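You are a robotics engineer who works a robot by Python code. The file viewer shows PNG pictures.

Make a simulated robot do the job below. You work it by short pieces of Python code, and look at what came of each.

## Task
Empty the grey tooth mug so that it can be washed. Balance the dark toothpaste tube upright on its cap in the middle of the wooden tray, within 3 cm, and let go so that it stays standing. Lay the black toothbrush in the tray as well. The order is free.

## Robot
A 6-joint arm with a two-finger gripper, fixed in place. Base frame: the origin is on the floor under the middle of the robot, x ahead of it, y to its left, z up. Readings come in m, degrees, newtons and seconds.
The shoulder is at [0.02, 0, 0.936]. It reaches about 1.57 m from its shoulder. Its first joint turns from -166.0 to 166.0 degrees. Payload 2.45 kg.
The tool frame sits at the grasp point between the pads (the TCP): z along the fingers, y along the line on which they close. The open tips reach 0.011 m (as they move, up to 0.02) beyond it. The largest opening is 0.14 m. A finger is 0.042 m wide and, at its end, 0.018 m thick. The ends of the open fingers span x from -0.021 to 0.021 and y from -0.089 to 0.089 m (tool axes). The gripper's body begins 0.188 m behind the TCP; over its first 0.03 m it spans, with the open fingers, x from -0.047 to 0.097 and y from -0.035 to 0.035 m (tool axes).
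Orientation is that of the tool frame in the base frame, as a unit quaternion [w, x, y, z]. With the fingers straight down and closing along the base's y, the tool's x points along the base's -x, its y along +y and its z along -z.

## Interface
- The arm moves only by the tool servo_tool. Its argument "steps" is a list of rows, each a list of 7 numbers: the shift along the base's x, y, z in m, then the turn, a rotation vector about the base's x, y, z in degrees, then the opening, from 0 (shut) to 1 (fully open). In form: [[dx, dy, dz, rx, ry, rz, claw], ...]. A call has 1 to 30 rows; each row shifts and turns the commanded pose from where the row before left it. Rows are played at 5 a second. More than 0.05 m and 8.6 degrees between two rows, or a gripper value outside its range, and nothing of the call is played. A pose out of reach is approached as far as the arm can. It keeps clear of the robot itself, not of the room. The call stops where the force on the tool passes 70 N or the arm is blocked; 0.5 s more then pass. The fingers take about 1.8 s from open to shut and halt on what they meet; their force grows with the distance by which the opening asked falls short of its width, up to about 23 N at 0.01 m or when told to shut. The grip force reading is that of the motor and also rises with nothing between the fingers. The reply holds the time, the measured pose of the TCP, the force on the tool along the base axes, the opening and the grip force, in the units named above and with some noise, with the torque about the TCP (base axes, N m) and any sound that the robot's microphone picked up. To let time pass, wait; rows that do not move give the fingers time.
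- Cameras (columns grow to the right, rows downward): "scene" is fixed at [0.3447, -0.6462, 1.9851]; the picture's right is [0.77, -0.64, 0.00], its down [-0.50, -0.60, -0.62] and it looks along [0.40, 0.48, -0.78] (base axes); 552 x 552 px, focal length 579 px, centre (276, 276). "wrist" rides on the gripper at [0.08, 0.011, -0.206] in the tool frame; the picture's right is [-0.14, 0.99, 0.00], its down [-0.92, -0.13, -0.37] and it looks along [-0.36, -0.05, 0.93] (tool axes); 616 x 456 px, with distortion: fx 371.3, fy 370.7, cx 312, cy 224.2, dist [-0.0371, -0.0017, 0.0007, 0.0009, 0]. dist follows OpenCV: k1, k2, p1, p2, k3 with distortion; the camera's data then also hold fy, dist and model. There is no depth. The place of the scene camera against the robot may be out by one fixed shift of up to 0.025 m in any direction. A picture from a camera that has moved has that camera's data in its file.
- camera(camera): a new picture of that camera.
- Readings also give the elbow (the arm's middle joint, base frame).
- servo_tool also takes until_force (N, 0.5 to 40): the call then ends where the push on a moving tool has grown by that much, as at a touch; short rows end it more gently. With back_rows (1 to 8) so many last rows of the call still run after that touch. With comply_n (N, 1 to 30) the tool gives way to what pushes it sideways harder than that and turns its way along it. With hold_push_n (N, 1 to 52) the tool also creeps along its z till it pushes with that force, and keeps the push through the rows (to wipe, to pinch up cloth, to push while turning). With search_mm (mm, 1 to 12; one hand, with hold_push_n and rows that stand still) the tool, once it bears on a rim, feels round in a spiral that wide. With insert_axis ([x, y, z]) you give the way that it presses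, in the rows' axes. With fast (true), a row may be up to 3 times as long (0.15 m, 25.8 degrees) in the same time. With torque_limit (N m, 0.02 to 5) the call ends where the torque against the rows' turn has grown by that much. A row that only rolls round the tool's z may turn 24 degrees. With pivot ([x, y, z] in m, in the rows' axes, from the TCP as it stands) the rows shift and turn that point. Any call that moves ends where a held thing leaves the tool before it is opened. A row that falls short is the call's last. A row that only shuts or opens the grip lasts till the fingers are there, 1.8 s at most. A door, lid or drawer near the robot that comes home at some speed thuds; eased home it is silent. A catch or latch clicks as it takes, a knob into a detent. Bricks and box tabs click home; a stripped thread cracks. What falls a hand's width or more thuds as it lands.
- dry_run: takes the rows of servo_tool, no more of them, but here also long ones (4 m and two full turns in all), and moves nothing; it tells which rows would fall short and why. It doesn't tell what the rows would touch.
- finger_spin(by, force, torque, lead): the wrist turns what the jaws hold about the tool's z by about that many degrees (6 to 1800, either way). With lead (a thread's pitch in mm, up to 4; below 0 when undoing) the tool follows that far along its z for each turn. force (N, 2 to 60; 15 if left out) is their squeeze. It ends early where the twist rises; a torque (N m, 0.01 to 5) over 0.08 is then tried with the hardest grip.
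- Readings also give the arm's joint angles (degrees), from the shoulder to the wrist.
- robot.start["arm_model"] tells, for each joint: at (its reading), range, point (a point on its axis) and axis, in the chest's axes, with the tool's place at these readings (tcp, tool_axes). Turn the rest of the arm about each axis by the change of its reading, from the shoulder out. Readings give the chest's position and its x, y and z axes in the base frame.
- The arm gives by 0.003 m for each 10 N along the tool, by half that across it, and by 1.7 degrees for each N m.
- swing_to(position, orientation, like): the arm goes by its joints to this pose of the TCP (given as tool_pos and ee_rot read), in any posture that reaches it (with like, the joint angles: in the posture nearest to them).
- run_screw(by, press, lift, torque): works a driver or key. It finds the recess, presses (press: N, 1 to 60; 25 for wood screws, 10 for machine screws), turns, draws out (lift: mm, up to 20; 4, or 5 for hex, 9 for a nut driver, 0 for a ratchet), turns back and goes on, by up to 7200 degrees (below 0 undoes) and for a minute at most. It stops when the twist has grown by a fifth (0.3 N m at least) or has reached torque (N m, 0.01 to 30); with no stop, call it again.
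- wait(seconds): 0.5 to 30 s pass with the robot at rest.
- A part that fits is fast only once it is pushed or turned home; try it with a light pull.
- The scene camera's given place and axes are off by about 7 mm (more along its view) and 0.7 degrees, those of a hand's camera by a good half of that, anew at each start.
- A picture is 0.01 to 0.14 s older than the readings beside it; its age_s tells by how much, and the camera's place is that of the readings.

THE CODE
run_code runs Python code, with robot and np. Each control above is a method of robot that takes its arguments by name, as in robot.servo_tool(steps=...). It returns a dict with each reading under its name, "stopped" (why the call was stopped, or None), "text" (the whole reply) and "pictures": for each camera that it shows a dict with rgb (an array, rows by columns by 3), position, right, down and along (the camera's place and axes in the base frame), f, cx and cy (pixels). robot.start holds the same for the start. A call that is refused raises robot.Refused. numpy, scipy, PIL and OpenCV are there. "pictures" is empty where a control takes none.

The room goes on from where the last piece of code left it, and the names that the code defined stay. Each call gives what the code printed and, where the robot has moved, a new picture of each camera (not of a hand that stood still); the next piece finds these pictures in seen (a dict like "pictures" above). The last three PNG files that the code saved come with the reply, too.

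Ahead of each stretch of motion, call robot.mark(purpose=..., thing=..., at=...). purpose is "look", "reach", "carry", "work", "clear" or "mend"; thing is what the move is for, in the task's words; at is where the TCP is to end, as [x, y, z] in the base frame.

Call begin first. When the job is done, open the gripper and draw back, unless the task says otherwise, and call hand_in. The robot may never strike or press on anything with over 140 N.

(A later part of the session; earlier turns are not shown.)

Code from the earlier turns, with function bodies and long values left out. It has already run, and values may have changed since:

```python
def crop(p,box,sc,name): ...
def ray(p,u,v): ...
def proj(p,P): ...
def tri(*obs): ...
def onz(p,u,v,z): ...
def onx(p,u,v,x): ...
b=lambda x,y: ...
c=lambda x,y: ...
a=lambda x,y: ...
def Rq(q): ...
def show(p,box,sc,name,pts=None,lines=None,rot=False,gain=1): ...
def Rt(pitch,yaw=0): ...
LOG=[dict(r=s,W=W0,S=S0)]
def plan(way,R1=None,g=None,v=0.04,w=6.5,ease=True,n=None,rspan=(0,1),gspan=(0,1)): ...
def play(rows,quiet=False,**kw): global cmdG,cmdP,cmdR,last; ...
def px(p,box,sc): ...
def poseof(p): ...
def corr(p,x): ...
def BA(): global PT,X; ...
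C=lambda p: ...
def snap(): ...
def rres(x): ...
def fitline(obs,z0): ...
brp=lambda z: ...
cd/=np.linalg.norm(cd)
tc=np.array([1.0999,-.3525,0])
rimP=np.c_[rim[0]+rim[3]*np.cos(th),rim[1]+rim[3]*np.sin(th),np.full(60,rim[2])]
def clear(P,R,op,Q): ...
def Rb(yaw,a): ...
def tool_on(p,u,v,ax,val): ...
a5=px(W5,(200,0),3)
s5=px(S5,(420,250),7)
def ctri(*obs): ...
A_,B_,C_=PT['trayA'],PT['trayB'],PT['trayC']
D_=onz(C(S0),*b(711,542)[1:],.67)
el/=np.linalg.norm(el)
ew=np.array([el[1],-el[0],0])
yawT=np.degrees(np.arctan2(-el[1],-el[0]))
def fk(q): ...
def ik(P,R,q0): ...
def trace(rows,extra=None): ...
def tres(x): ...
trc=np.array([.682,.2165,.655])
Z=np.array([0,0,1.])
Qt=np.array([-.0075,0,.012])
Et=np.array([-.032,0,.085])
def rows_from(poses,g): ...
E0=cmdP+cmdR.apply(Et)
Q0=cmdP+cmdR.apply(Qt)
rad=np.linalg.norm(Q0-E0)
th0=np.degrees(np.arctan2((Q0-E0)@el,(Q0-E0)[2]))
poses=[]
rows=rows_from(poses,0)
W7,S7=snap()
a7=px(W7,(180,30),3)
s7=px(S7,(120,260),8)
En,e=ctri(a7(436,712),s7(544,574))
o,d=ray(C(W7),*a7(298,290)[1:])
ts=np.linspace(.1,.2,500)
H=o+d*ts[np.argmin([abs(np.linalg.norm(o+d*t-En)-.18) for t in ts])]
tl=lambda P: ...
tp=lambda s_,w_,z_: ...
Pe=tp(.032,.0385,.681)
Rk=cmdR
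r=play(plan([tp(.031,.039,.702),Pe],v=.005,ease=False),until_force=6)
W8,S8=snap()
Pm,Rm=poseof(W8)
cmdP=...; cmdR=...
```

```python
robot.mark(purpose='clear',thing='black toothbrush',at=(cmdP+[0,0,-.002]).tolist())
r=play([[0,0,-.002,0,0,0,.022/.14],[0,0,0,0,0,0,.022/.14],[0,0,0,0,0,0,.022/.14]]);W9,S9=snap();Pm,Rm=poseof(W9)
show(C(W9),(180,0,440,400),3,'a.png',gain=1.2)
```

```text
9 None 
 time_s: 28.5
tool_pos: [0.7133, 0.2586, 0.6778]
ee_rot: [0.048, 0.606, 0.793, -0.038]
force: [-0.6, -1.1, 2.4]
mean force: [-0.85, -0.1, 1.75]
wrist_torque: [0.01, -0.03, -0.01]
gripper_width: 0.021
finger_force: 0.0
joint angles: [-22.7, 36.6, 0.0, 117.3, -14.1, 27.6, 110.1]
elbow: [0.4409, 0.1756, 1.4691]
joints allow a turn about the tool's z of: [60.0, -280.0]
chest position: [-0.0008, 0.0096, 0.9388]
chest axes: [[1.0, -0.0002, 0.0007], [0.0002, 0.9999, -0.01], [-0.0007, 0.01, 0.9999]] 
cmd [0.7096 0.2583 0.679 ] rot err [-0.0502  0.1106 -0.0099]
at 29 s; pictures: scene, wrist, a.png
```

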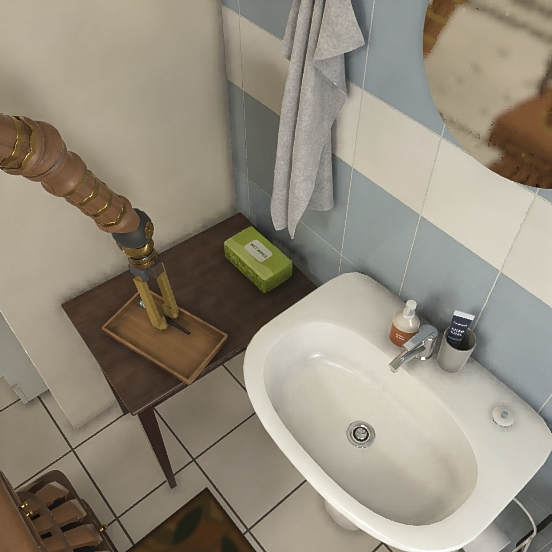

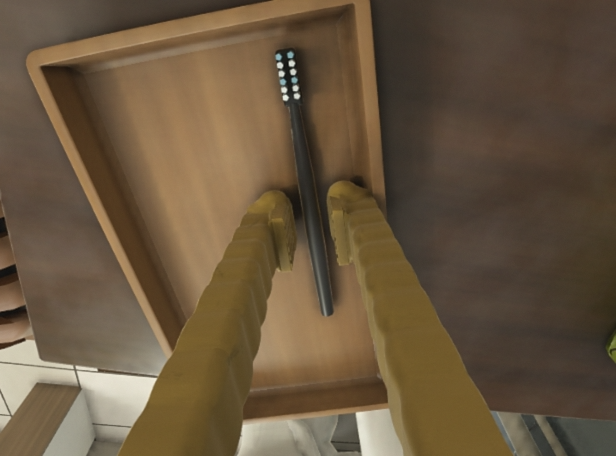

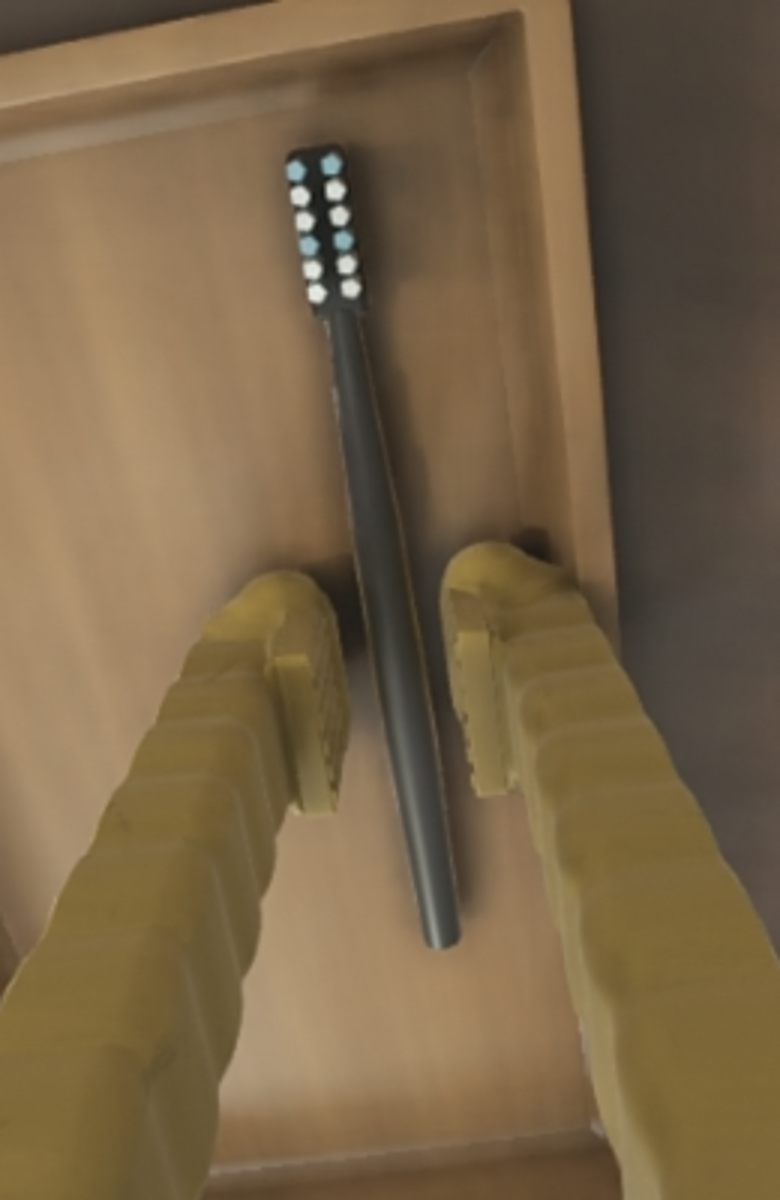

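```python
print(ctri(a5(485,247),s5(246,421)),ctri(a5(325,272),s5(385,458)))
yawU=np.degrees(np.arctan2(-cd[1],-cd[0]));print(yawU)
Ru=Rt(18,yawU);Pu=tc+[0,0,.955]-Ru.apply([0,0,.014]);Pupre=Pu+[-.002,.0035,.07];print(Pu,Pupre)
rows=plan([cmdP+[0,0,.22],[.74,.15,1.08],[1.03,-.30,1.17],Pupre],Ru,g=.030/.14,v=.044,rspan=(.08,.9),gspan=(.2,.4))
print(len(rows));trace(rows);print(robot.dry_run(steps=rows.tolist())['text'])
```

```text
(array([ 1.0897, -0.3347,  0.9941]), [0.0004, 0.0004]) (array([ 1.11  , -0.3693,  0.9944]), [0.0004, 0.0004])
-60.48174975454166
[ 1.0978 -0.3487  0.9683] [ 1.0958 -0.3452  1.0383]
25
[0.71  0.258 0.691] [-24  36   0 117 -14  29 111] wrist [0.7  0.3  1.01] 
[0.71  0.257 0.715] [-23  34   0 117 -14  31 110] wrist [0.7  0.29 1.03] 
[0.711 0.253 0.752] [-23  31   0 116 -13  34 108] wrist [0.7  0.29 1.07] 
[0.715 0.244 0.793] [-23  29   0 115 -12  37 107] wrist [0.7  0.28 1.11] 
[0.721 0.231 0.833] [-22  26   0 114 -12  41 105] wrist [0.71 0.27 1.15] 
[0.73  0.213 0.871] [-20  24   0 113 -13  44 102] wrist [0.71 0.26 1.19] 
[0.741 0.191 0.905] [-19  22   0 111 -13  47  99] wrist [0.72 0.24 1.22] 
[0.754 0.165 0.936] [-17  21   0 109 -13  50  96] wrist [0.73 0.22 1.25] 
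[0.77  0.137 0.964] [-15  20   0 107 -13  52  93] wrist [0.75 0.19 1.28] 
[0.787 0.106 0.989] [-12  20   0 105 -14  54  90] wrist [0.76 0.16 1.3 ] 
[0.805 0.074 1.01 ] [-10  20   0 103 -14  56  86] wrist [0.78 0.13 1.32] 
[0.825 0.041 1.029] [ -8  20   0 100 -14  57  83] wrist [0.8  0.1  1.34] 
[0.845 0.008 1.045] [ -5  21   0  98 -14  58  80] wrist [0.82 0.07 1.36] 
[ 0.866 -0.026  1.059] [ -3  21   0  95 -15  59  76] wrist [0.83 0.04 1.37] 
[ 0.888 -0.061  1.071] [ -1  23   0  92 -15  60  73] wrist [0.85 0.01 1.38] 
[ 0.91  -0.096  1.081] [  2  24   0  89 -15  61  70] wrist [ 0.87 -0.02  1.39] 
[ 0.933 -0.131  1.088] [  4  26   0  85 -15  62  67] wrist [ 0.89 -0.06  1.4 ] 
[ 0.957 -0.166  1.093] [  6  27   0  82 -15  63  63] wrist [ 0.92 -0.09  1.4 ] 
[ 0.981 -0.201  1.095] [  8  30   0  78 -15  63  61] wrist [ 0.94 -0.12  1.4 ] 
[ 1.005 -0.236  1.094] [  9  32   0  74 -15  64  58] wrist [ 0.96 -0.15  1.4 ] 
[ 1.03 -0.27  1.09] [ 11  34   0  70 -15  65  55] wrist [ 0.98 -0.19  1.39] 
[ 1.056 -0.303  1.08 ] [ 12  37   0  66 -15  65  53] wrist [ 1.01 -0.22  1.38] 
[ 1.077 -0.328  1.064] [ 13  40   0  62 -14  66  52] wrist [ 1.03 -0.24  1.37] 
[ 1.09  -0.341  1.048] [ 14  42   0  60 -14  66  51] wrist [ 1.04 -0.25  1.35] 
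[ 1.096 -0.345  1.038] [ 14  43   0  60 -14  65  51] wrist [ 1.05 -0.26  1.34] 
every row is in reach
at 29 s; pictures: scene, wrist
```

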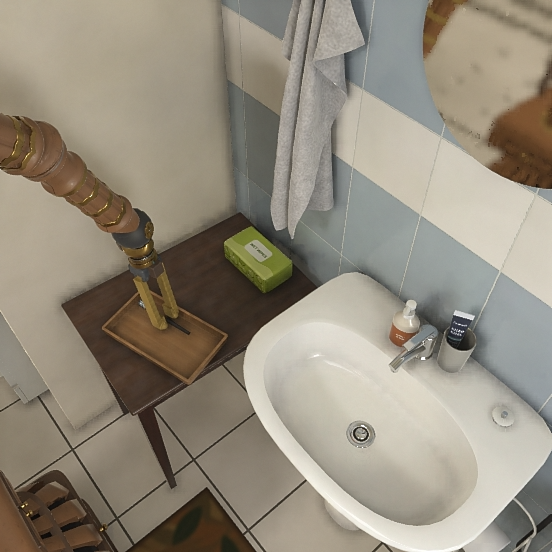

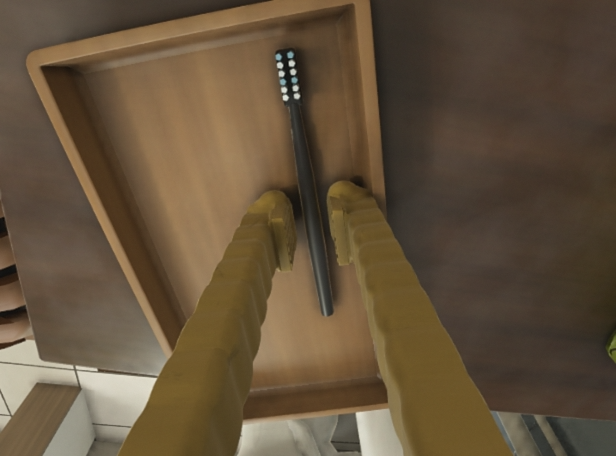

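```python
tc=np.array([1.0998,-.3522,0])
Ru=Rt(20,yawU);Pu=tc+[0,0,.955]-Ru.apply([0,0,.014]);bias=np.array([-.0015,0,.001]);Pupre=Pu+[-.002,.0035,.062]+bias
rows=plan([cmdP+[0,0,.22],[.74,.15,1.06],[1.04,-.31,1.16],Pupre],Ru,g=.030/.14,v=.042,rspan=(.08,.9),gspan=(.2,.3))
robot.mark(purpose='reach',thing='dark toothpaste tube',at=Pu.tolist())
r=play(rows);W10,S10=snap();Pm,Rm=poseof(W10)
show(C(W10),(220,90,420,320),5,'a.png',pts=[Pm,PT['tubeL'],PT['tubeR']],lines=[rimP],gain=1.3)
show(C(S10),(400,200,552,400),5,'b.png',pts=[Pm,PT['tubeL'],PT['tubeR']],gain=1.3)
```

```text
10 None 
 time_s: 34.2
tool_pos: [1.0951, -0.3466, 1.0304]
ee_rot: [0.151, 0.497, 0.85, -0.088]
force: [0.8, -0.9, -0.7]
wrist_torque: [-0.04, -0.01, 0.03]
gripper_width: 0.0295
finger_force: 0.0
joint angles: [14.4, 42.9, 0.0, 61.5, -15.7, 62.4, 51.9]
elbow: [0.515, -0.1274, 1.4159]
joints allow a turn about the tool's z of: [120.0, -220.0]
chest position: [-0.0008, 0.0095, 0.9388]
chest axes: [[1.0, -0.0002, 0.0007], [0.0002, 1.0, -0.0099], [-0.0007, 0.0099, 1.0]] 
cmd [ 1.0939 -0.3445  1.0312] rot err [-0.0994 -0.0886 -0.1434]
at 34 s; pictures: scene, wrist, a.png, b.png
```

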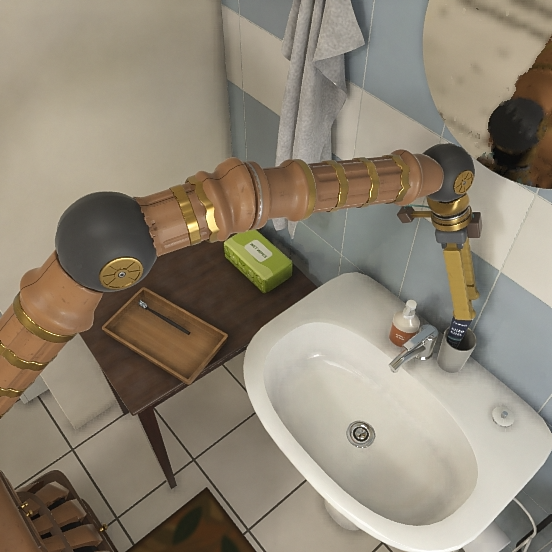

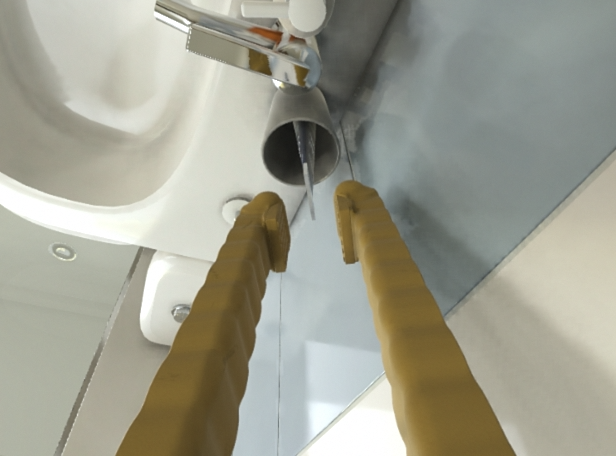

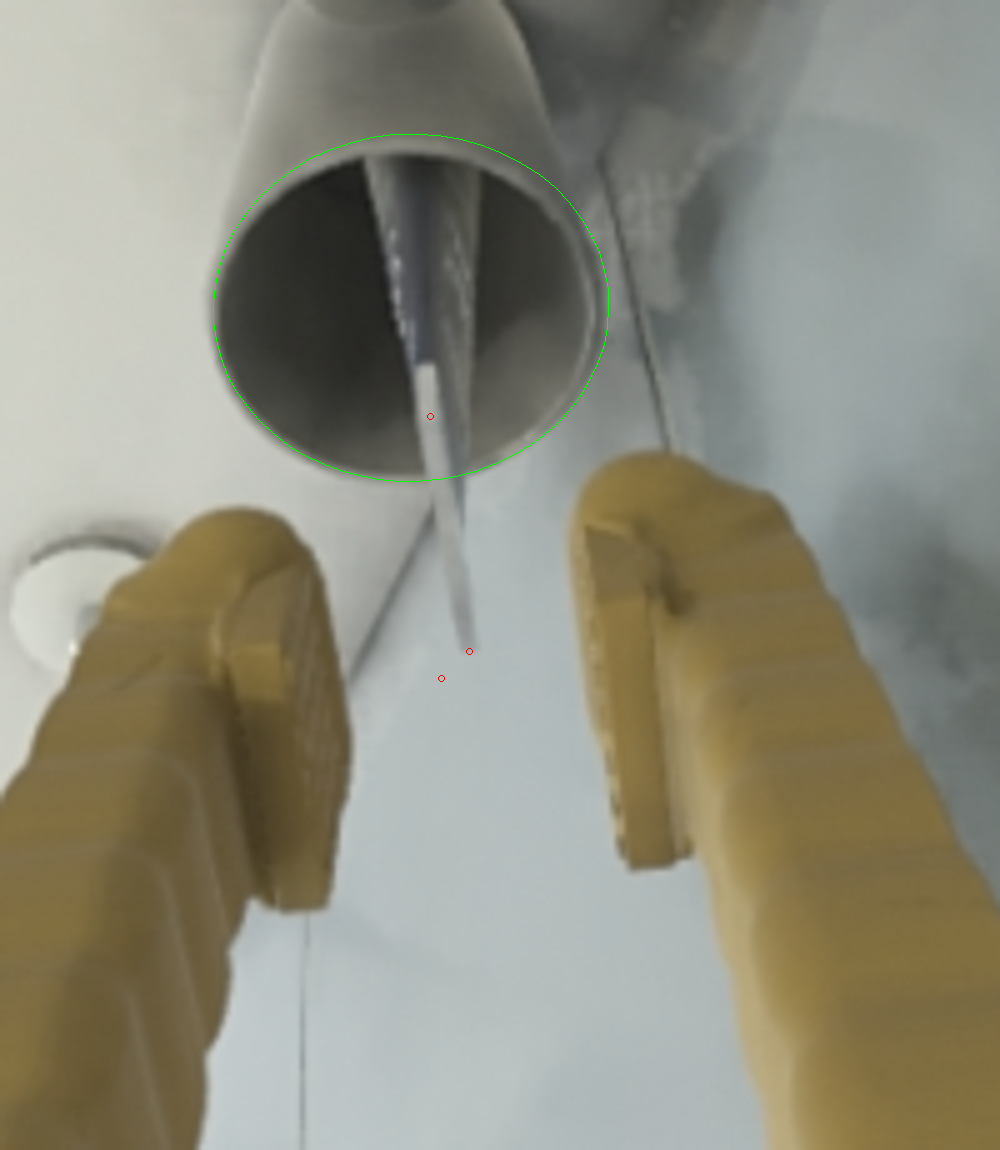

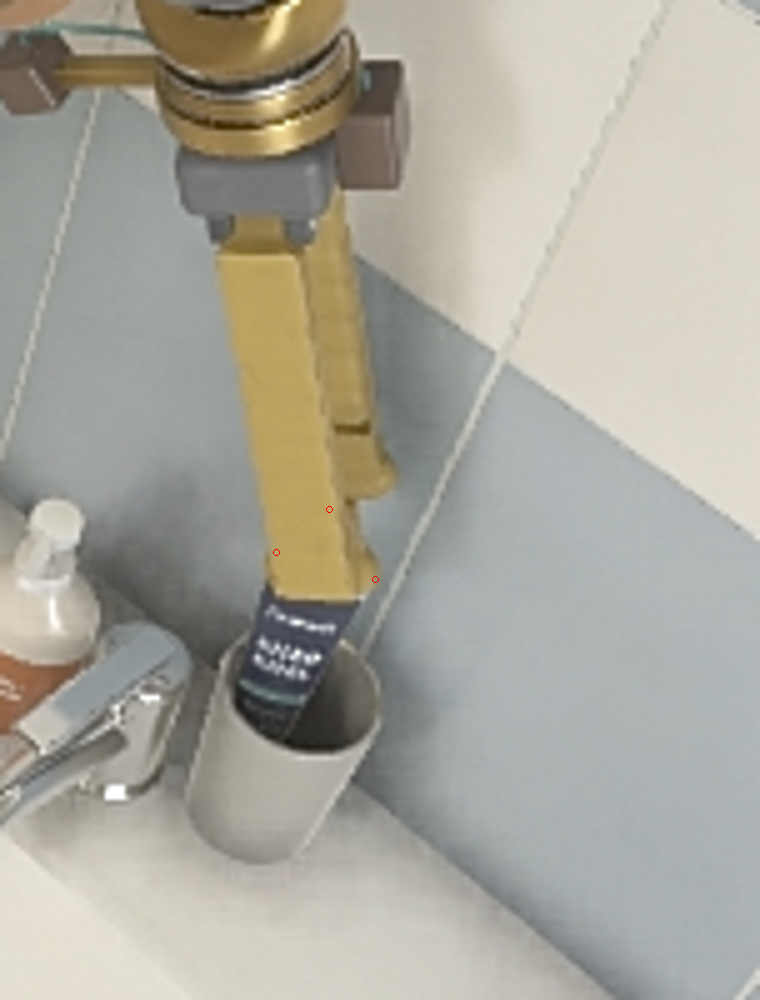

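```python
a10=px(W10,(220,90),5)
yl=tool_on(*a10(432,418),2,Rm.inv().apply(PT['tubeL']-Pm)[2]);yr=tool_on(*a10(467,650),2,Rm.inv().apply(PT['tubeR']-Pm)[2])
mid=np.mean([tool_on(*a10(*q),2,-.016)[1] for q in[(286,645),(597,598),(330,908),(625,870)]])
dy=(yl[1]+yr[1])/2-mid;print(yl,yr,mid,dy)
assert abs(dy)<.004
Pu2=Pu+bias+Ru.apply([0,dy,0])+.001*cd
robot.mark(purpose='reach',thing='dark toothpaste tube',at=Pu2.tolist())
rows=plan([Pu2],g=.025/.14,v=.012,gspan=(0,.4))
rows=np.vstack([rows,[0,0,0,0,0,0,.025/.14],[0,0,0,0,0,0,0],[0,0,0,0,0,0,0]])
r=play(rows);W11,S11=snap();Pm,Rm=poseof(W11)
show(C(W11),(220,90,420,340),4,'a.png',pts=[Pm,PT['tubeL'],PT['tubeR']],lines=[rimP],gain=1.3)
show(C(S11),(420,280,520,390),9,'b.png',pts=[Pm,PT['tubeL'],PT['tubeR']],lines=[rimP],gain=1.3)
```

```text
[0.0242 0.0018 0.0312] [-0.0131  0.0013  0.044 ] 0.0016781570994206458 -0.00012166115135074825
11 None 
 time_s: 37.1
tool_pos: [1.0984, -0.3474, 0.9677]
ee_rot: [0.148, 0.497, 0.851, -0.089]
force: [0.1, 0.0, -0.4]
mean force: [0.03, -0.13, 0.27]
wrist_torque: [-0.01, -0.02, 0.01]
gripper_width: 0.0074
finger_force: 22.6
joint angles: [14.4, 44.6, 0.0, 64.9, -16.3, 57.9, 53.3]
elbow: [0.5288, -0.1291, 1.4006]
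joints allow a turn about the tool's z of: [110.0, -220.0]
chest position: [-0.0008, 0.0095, 0.9388]
chest axes: [[1.0, -0.0002, 0.0007], [0.0002, 1.0, -0.0099], [-0.0007, 0.0099, 1.0]] 
cmd [ 1.0953 -0.3472  0.9692] rot err [-0.0164  0.2777 -0.1338]
at 37 s; pictures: scene, wrist, a.png, b.png
```

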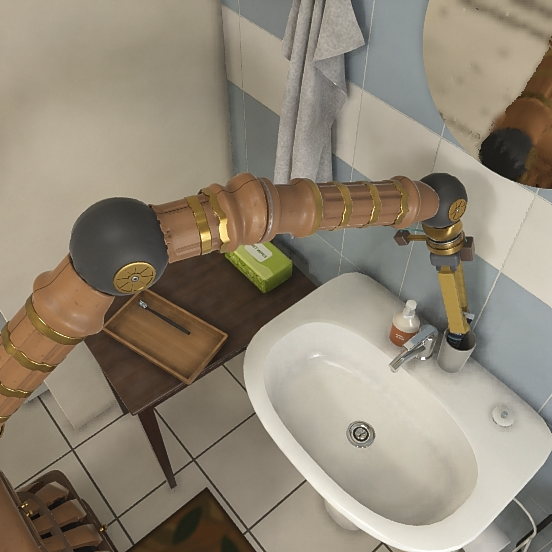

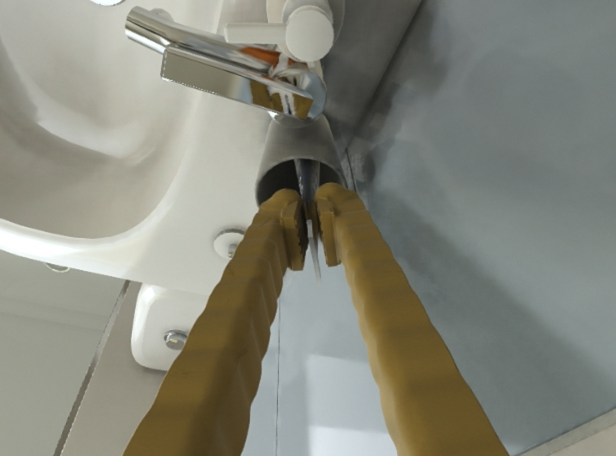

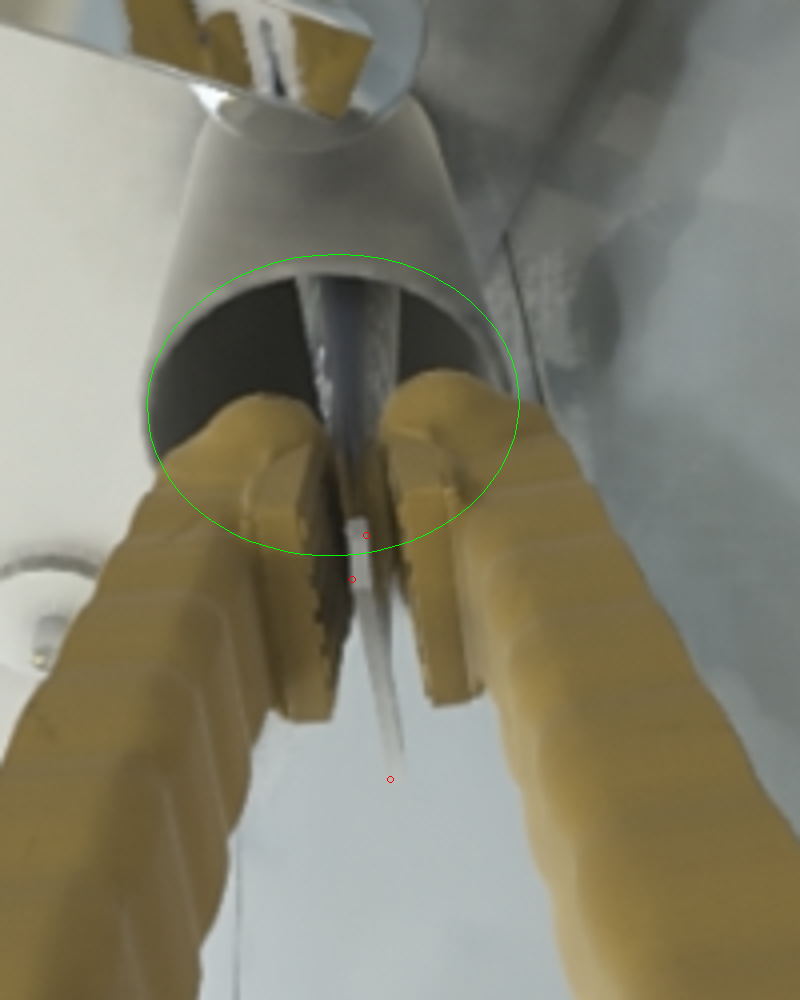

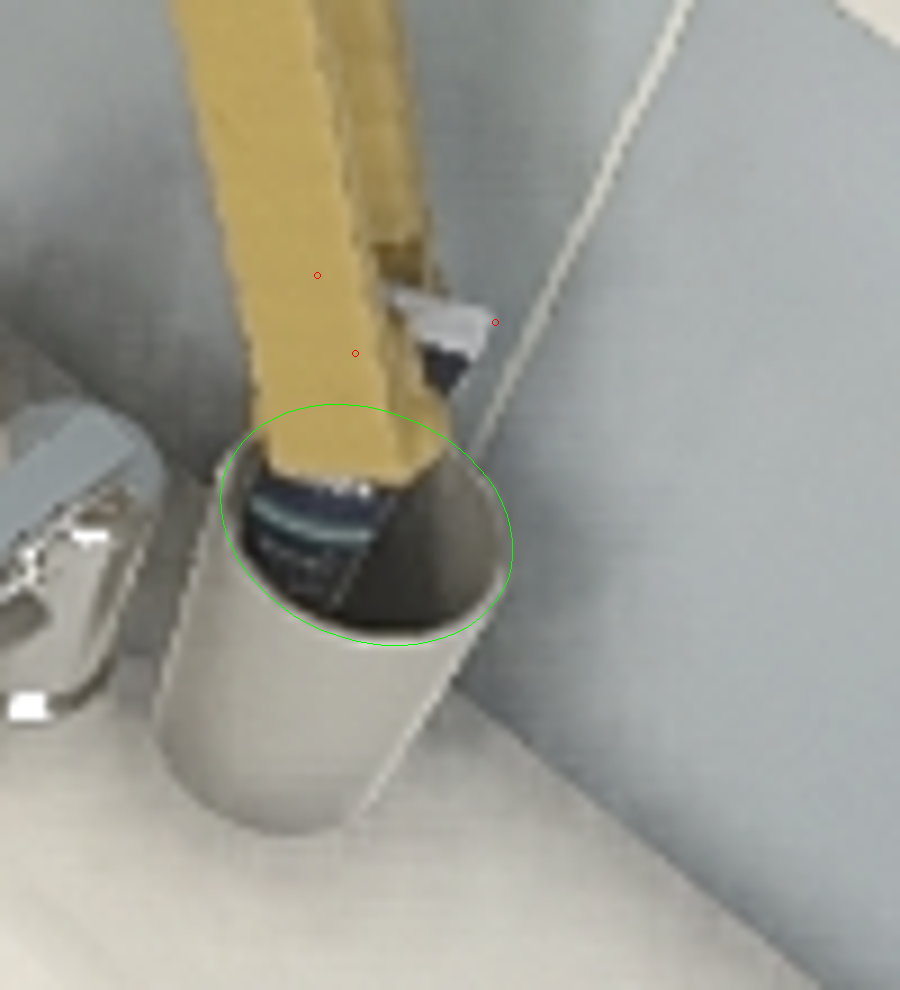

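```python
Pgrip=cmdP.copy()
Pl=cmdP+np.array([-.003,-.004,.135])
robot.mark(purpose='carry',thing='dark toothpaste tube',at=Pl.tolist())
r=play(plan([Pl],v=.02));W12,S12=snap();Pm,Rm=poseof(W12)
def smean(n=6):
    sc=dict(robot.camera(camera='scene')['pictures']['scene']);sc['rgb']=np.mean([robot.camera(camera='scene')['pictures']['scene']['rgb'].astype(float) for i in range(n)],0);return sc
S12=smean();dl=cmdP-Pgrip
axis=[tc+dl+[0,0,.821],tc+dl+[0,0,.994]]
show(C(W12),(220,70,420,320),4,'a.png',pts=[PT['tubeL']+dl,PT['tubeR']+dl],lines=[axis],gain=1.3)
show(C(S12),(425,270,525,380),9,'b.png',pts=[PT['tubeL']+dl,PT['tubeR']+dl],lines=[axis],gain=1.3)
```

```text
12 None 
 time_s: 40.2
tool_pos: [1.095, -0.3507, 1.1013]
ee_rot: [0.148, 0.497, 0.851, -0.089]
force: [0.2, 0.1, -1.8]
wrist_torque: [0.0, 0.0, 0.03]
gripper_width: 0.0074
finger_force: 22.4
joint angles: [14.7, 42.3, 0.0, 55.1, -14.7, 69.4, 49.5]
elbow: [0.5107, -0.1284, 1.4202]
joints allow a turn about the tool's z of: [120.0, -220.0]
chest position: [-0.0008, 0.0095, 0.9388]
chest axes: [[1.0, -0.0002, 0.0007], [0.0002, 1.0, -0.0099], [-0.0007, 0.0099, 1.0]] 
cmd [ 1.0923 -0.3512  1.1042] rot err [-0.0164  0.2777 -0.1338]
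at 40 s; pictures: scene, wrist, a.png, b.png
```

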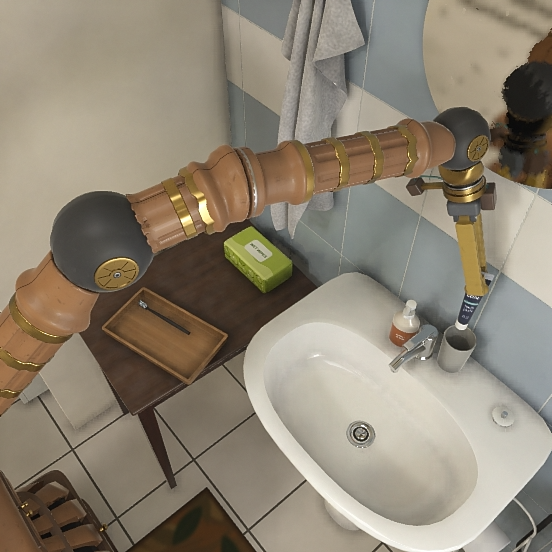

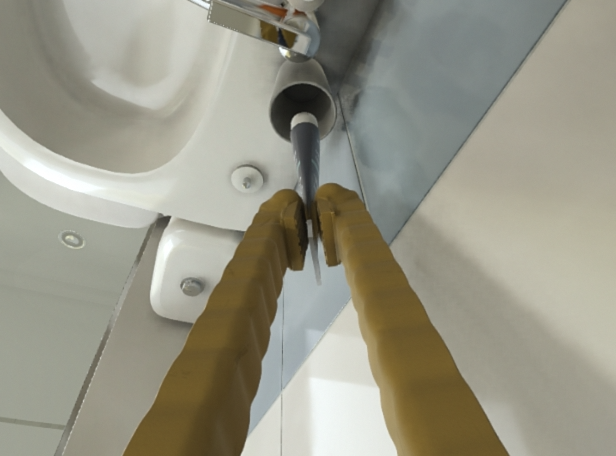

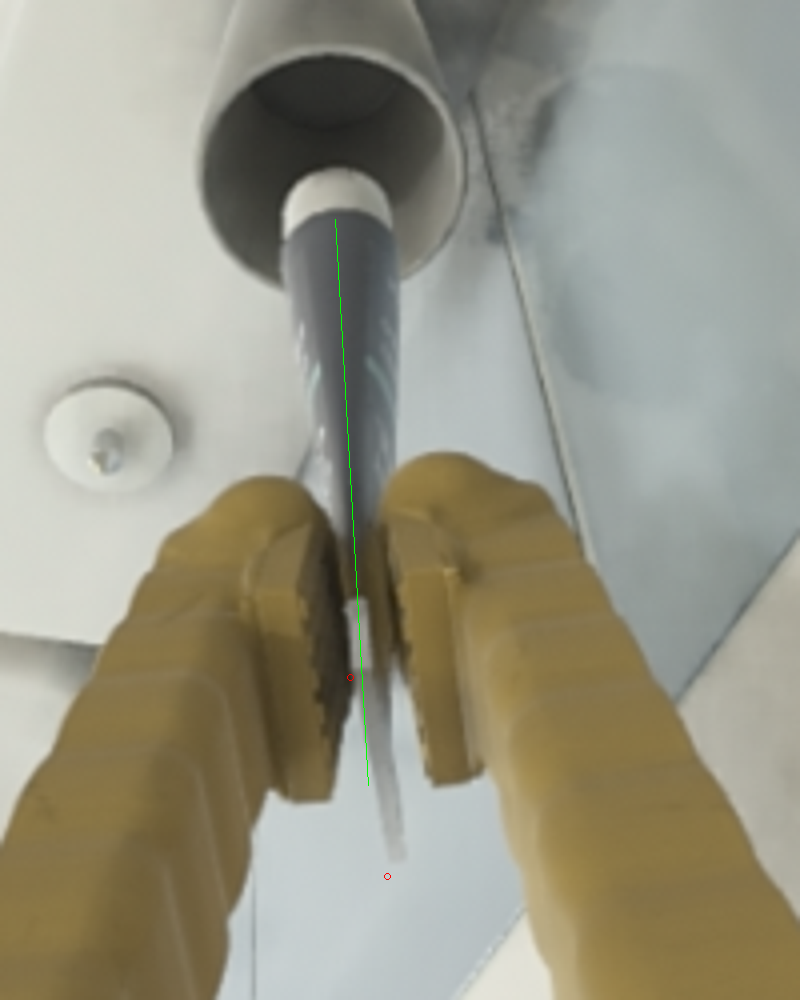

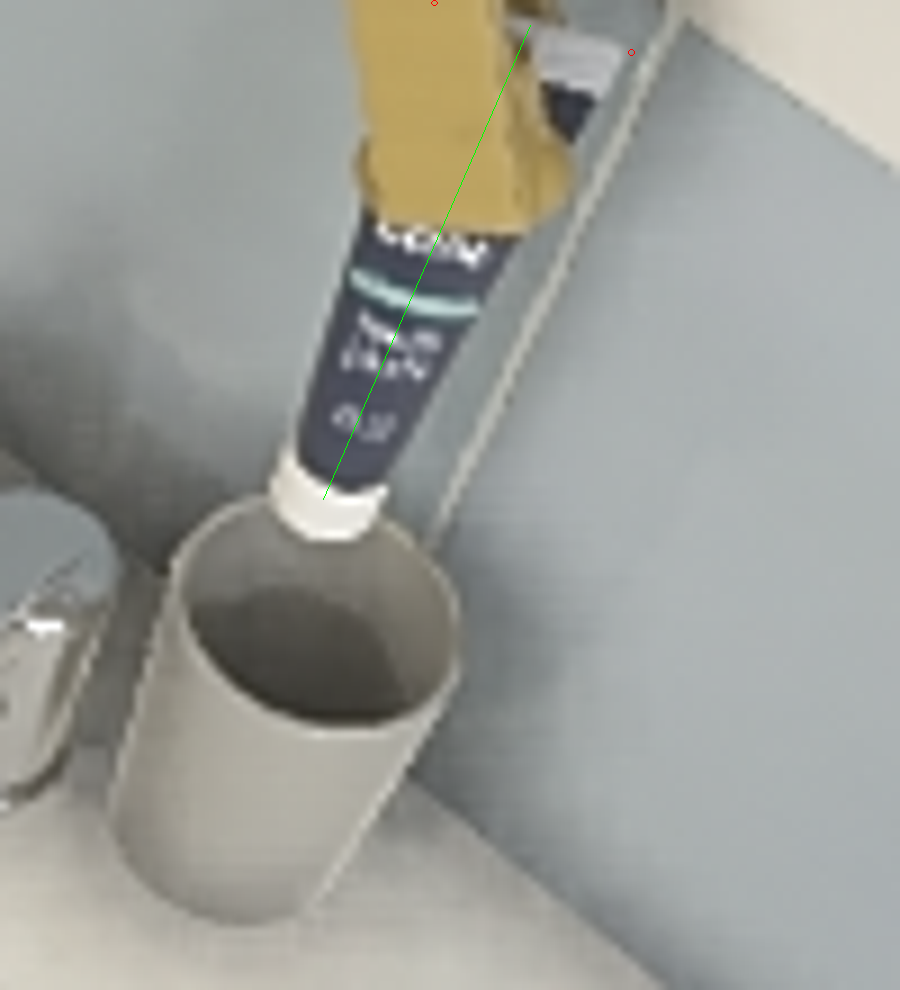

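```python
capT=cmdR.inv().apply(tc+[0,0,.821]-np.array(LOG[11]['r']['tool_pos']));print(capT)
trc2=trc-.002*el
Pset=np.array([*trc2[:2],.657])-cmdR.apply(capT)+[-.0025,0,.0015];Phov=Pset+[0,0,.04];print(Pset)
rows=plan([[.86,-.37,1.13],[.70,.10,1.13],Phov+[0,0,.20],Phov],v=.034)
print(len(rows))
Pc=cmdP+np.cumsum(rows[:,:3],0)+cmdR.apply(capT);print(np.round(Pc,3))
assert len(rows)<=30 and Pc[Pc[:,1]<.03,2].min()>.87
robot.mark(purpose='carry',thing='dark toothpaste tube',at=Pset.tolist())
r=play(rows);W13,S13=snap();Pm,Rm=poseof(W13);S13=smean()
cb=Pm+Rm.apply(capT);axis=[cb,cb+[0,0,.173]]
show(C(W13),(220,70,420,320),4,'a.png',pts=[[*trc2[:2],.657]],lines=[axis],gain=1.3)
show(C(S13),(90,230,240,390),6,'b.png',pts=[[*trc2[:2],.657]],lines=[axis],gain=1.3)
```

```text
[ 0.0456 -0.0011  0.1395]
[0.6787 0.2194 0.8052]
29
[[ 1.084 -0.356  0.959]
 [ 1.065 -0.356  0.961]
 [ 1.037 -0.35   0.963]
 [ 1.006 -0.338  0.966]
 [ 0.977 -0.321  0.968]
 [ 0.95  -0.3    0.969]
 [ 0.926 -0.278  0.97 ]
 [ 0.903 -0.253  0.97 ]
 [ 0.882 -0.227  0.97 ]
 [ 0.862 -0.2    0.969]
 [ 0.843 -0.172  0.967]
 [ 0.826 -0.144  0.964]
 [ 0.809 -0.115  0.961]
 [ 0.794 -0.085  0.957]
 [ 0.779 -0.055  0.952]
 [ 0.765 -0.026  0.946]
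 [ 0.752  0.004  0.938]
 [ 0.739  0.034  0.929]
 [ 0.728  0.064  0.918]
 [ 0.717  0.093  0.905]
 [ 0.707  0.121  0.889]
 [ 0.699  0.147  0.87 ]
 [ 0.692  0.17   0.846]
 [ 0.686  0.188  0.819]
 [ 0.683  0.202  0.788]
 [ 0.681  0.21   0.756]
 [ 0.68   0.214  0.727]
 [ 0.68   0.214  0.708]
 [ 0.68   0.215  0.698]]
13 None 
 time_s: 47.1
tool_pos: [0.6829, 0.2196, 0.8445]
ee_rot: [0.15, 0.496, 0.851, -0.087]
force: [0.0, -0.6, -0.6]
wrist_torque: [0.01, -0.04, 0.01]
gripper_width: 0.0074
finger_force: 22.8
joint angles: [-26.5, 23.1, 0.0, 120.8, -31.7, 39.3, 112.4]
elbow: [0.3037, 0.1429, 1.5617]
joints allow a turn about the tool's z of: [60.0, -280.0]
chest position: [-0.0008, 0.0096, 0.9388]
chest axes: [[1.0, -0.0002, 0.0007], [0.0002, 0.9999, -0.01], [-0.0007, 0.01, 0.9999]] 
cmd [0.6787 0.2194 0.8452] rot err [ 0.0477 -0.0207  0.0181]
at 47 s; pictures: scene, wrist, a.png, b.png
```

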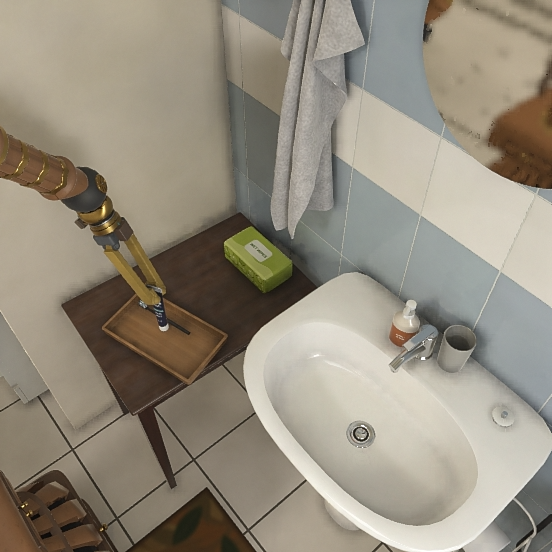

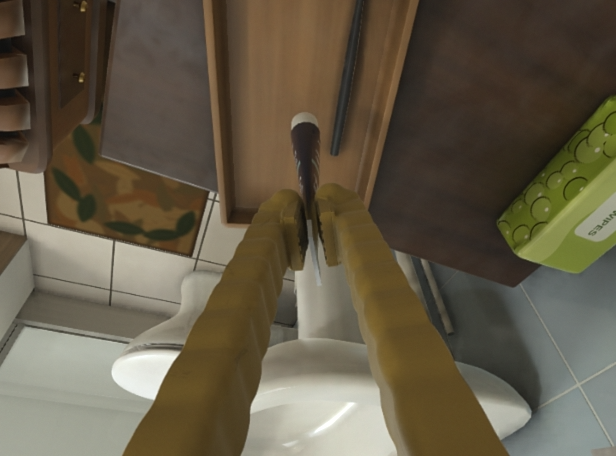

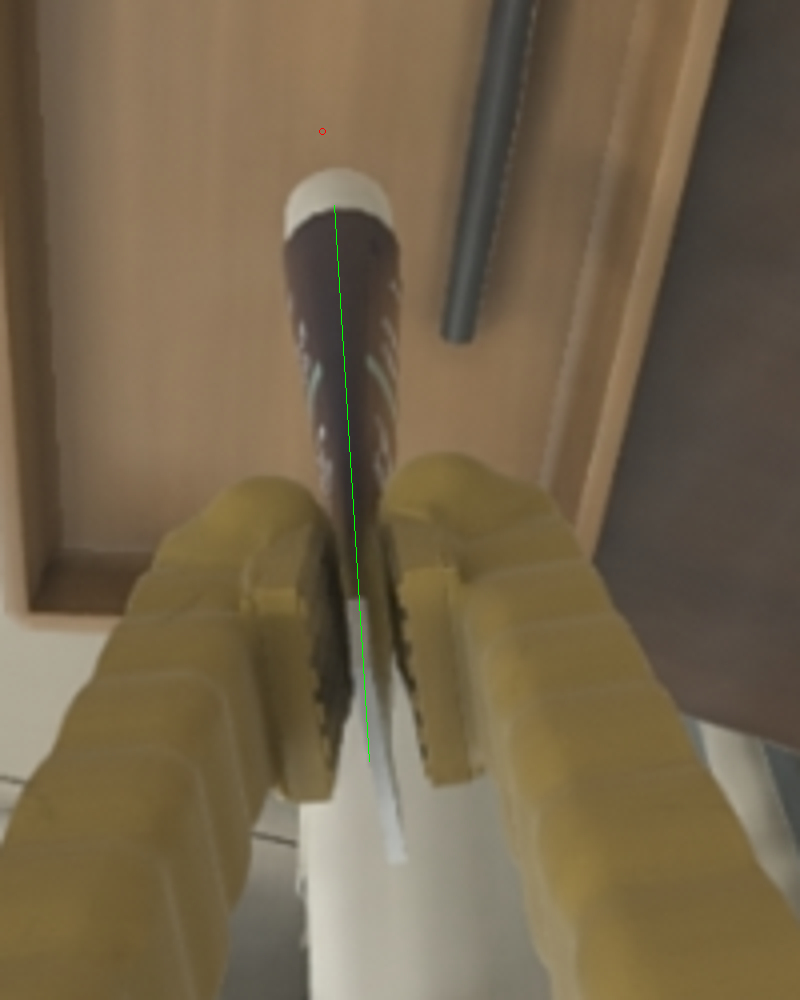

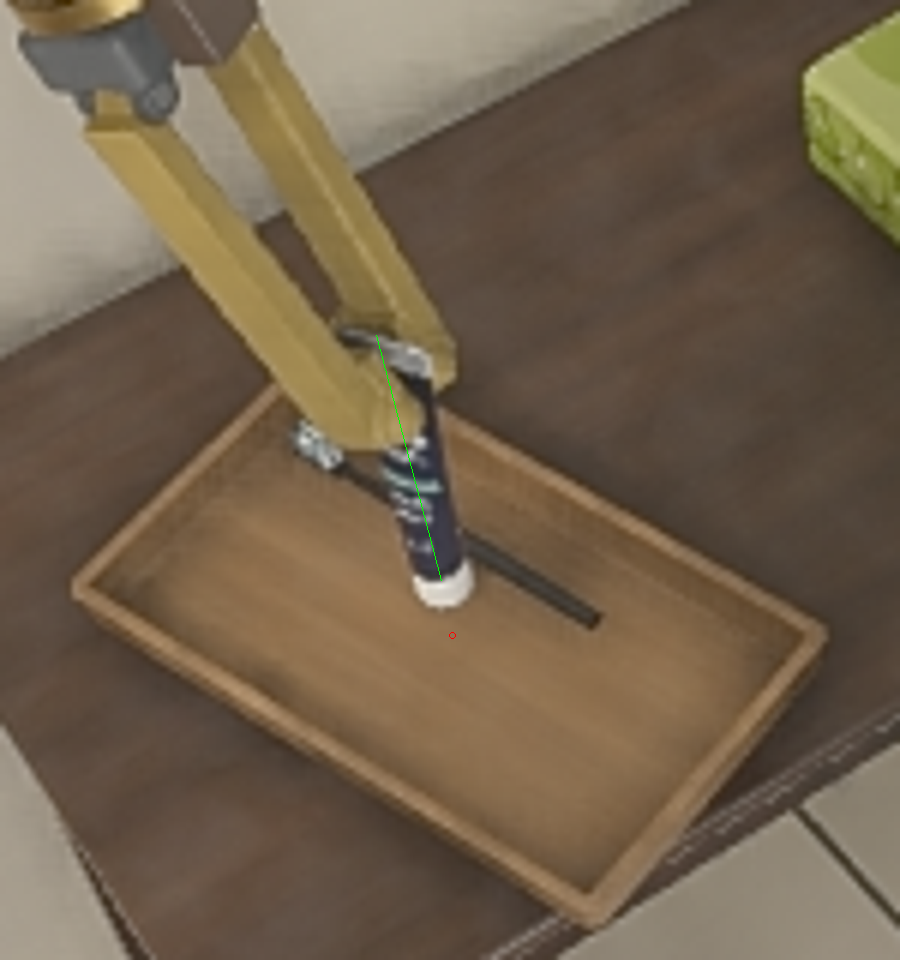

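```python
robot.mark(purpose='carry',thing='dark toothpaste tube',at=Pset.tolist())
rows=[[-.0003,0,-.005,0,0,0,0]]*6+[[0,0,-.003,0,0,0,0],[0,0,-.002,0,0,0,0]]+[[0,0,-.001,0,0,0,0]]*11
r=play(rows,until_force=2);W14,S14=snap();Pm,Rm=poseof(W14);S14=smean()
cb=Pm+Rm.apply(capT);axis=[cb,cb+[0,0,.173]];print(cb)
show(C(W14),(220,70,420,320),4,'a.png',pts=[[*trc2[:2],.657]],lines=[axis],gain=1.3)
show(C(S14),(90,230,240,390),6,'b.png',pts=[[*trc2[:2],.657]],lines=[axis],gain=1.3)
```

```text
14 stopped in row 15: the force on the tool changed by as much as was asked; the commanded pose now lies on the row's line, as far along as the tool got 
 time_s: 50.7
tool_pos: [0.6795, 0.2189, 0.8036]
ee_rot: [0.15, 0.496, 0.851, -0.087]
force: [-1.5, -0.3, 0.1]
wrist_torque: [0.0, -0.01, -0.02]
gripper_width: 0.0074
finger_force: 22.5
joint angles: [-26.6, 25.7, 0.0, 122.4, -34.6, 35.8, 116.2]
elbow: [0.3299, 0.1543, 1.5464]
joints allow a turn about the tool's z of: [50.0, -290.0]
chest position: [-0.0008, 0.0096, 0.9388]
chest axes: [[1.0, -0.0002, 0.0007], [0.0002, 0.9999, -0.01], [-0.0007, 0.01, 0.9999]]
stopped in row 15: the force on the tool changed by as much as was asked; the commanded pose now lies on the row's line, as far along as the tool got 
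cmd [0.6795 0.2189 0.8036] rot err [0. 0. 0.]
[0.681  0.2142 0.6569]
at 51 s; pictures: scene, wrist, a.png, b.png
```

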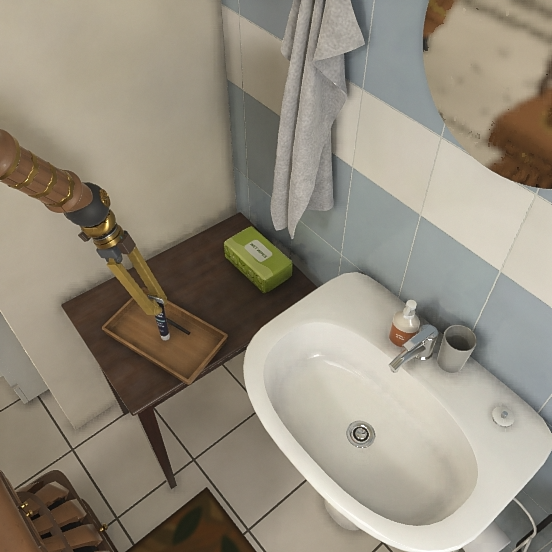

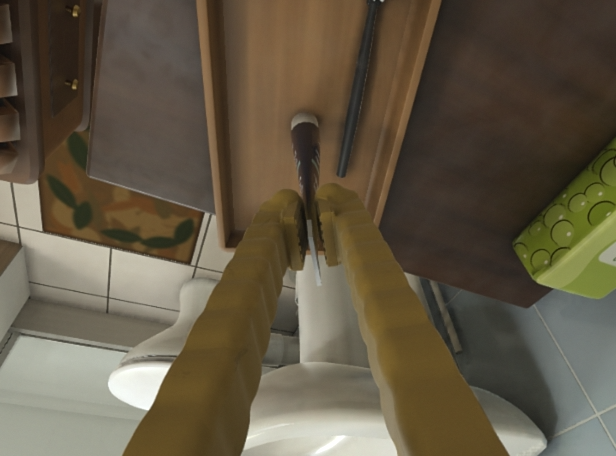

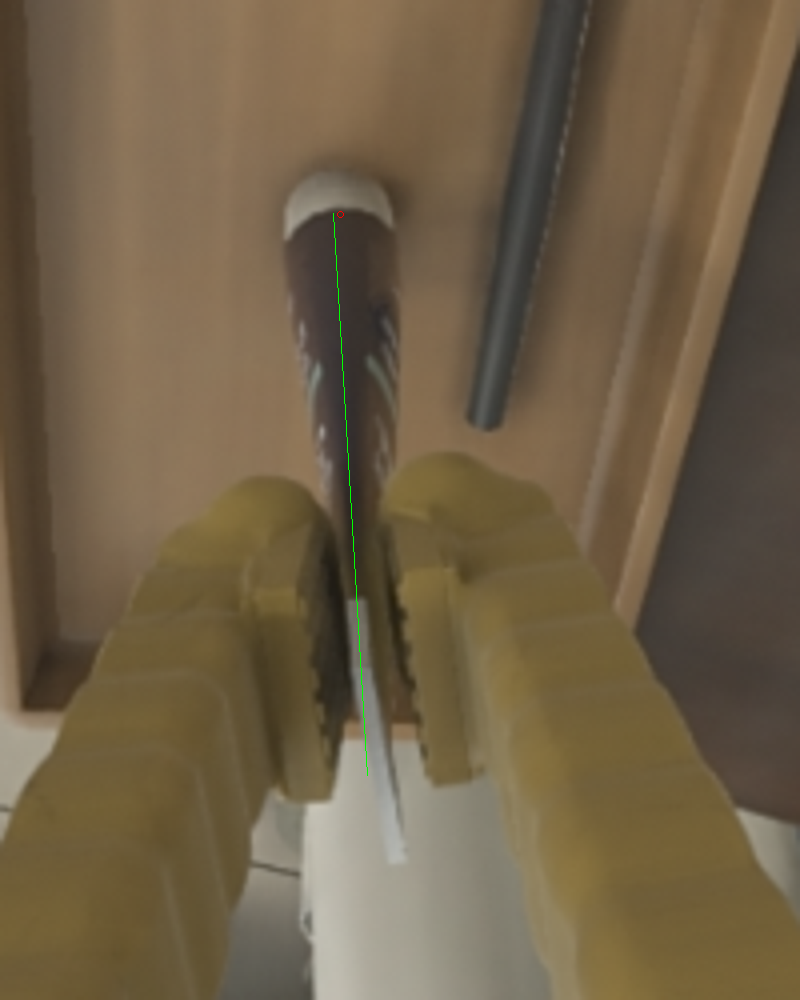

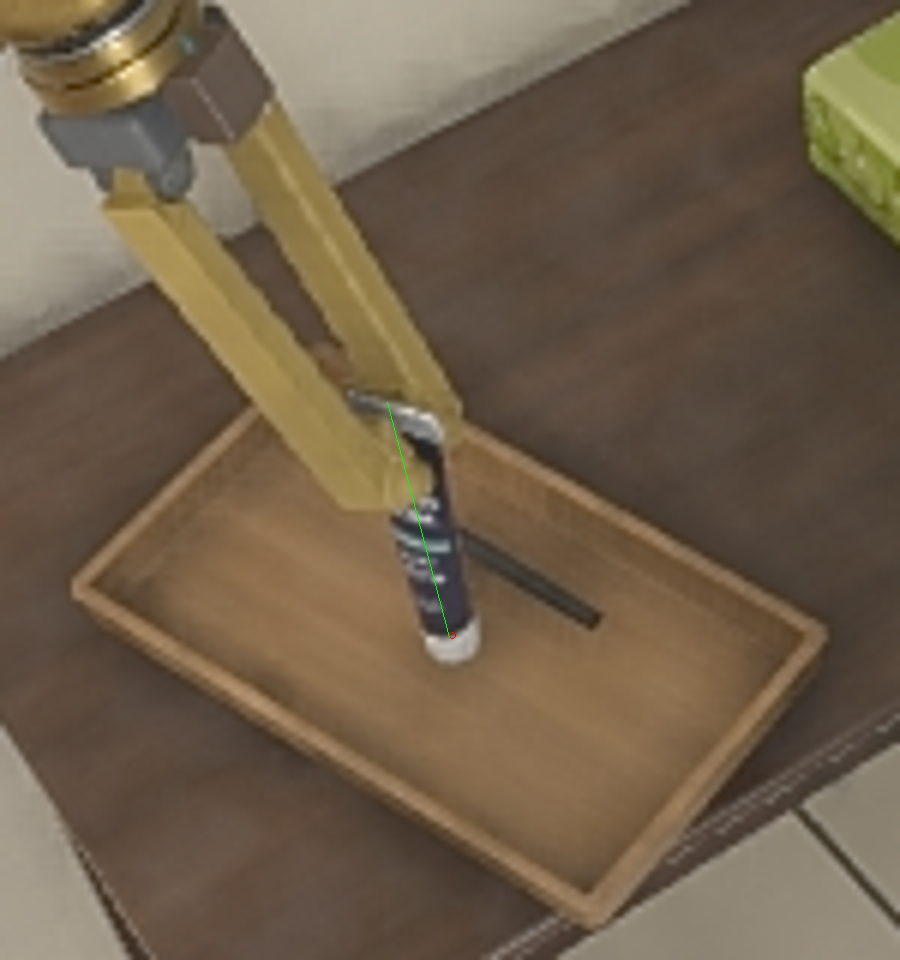

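```python
robot.mark(purpose='clear',thing='dark toothpaste tube',at=cmdP.tolist())
r=play([[0,0,0,0,0,0,g/.14] for g in(.013,.017,.022,.03,.04,.05)]);W15,S15=snap();Pm,Rm=poseof(W15);S15=smean()
show(C(W15),(220,70,420,320),4,'a.png',lines=[axis],gain=1.3)
show(C(S15),(90,230,240,390),6,'b.png',lines=[axis],gain=1.3)
```

```text
15 None 
 time_s: 53.4
tool_pos: [0.6793, 0.2187, 0.8038]
ee_rot: [0.15, 0.496, 0.851, -0.088]
force: [-0.4, 1.1, -0.5]
mean force: [-0.11, -0.04, -0.22]
wrist_torque: [0.01, 0.01, -0.02]
gripper_width: 0.0502
finger_force: 0.1
joint angles: [-26.6, 25.7, 0.0, 122.3, -34.5, 35.9, 116.1]
elbow: [0.3299, 0.1543, 1.5464]
joints allow a turn about the tool's z of: [50.0, -290.0]
chest position: [-0.0008, 0.0096, 0.9388]
chest axes: [[1.0, -0.0002, 0.0007], [0.0002, 0.9999, -0.01], [-0.0007, 0.01, 0.9999]] 
cmd [0.6795 0.2189 0.8036] rot err [-0.0975  0.0568 -0.0172]
at 53 s; pictures: scene, wrist, a.png, b.png
```

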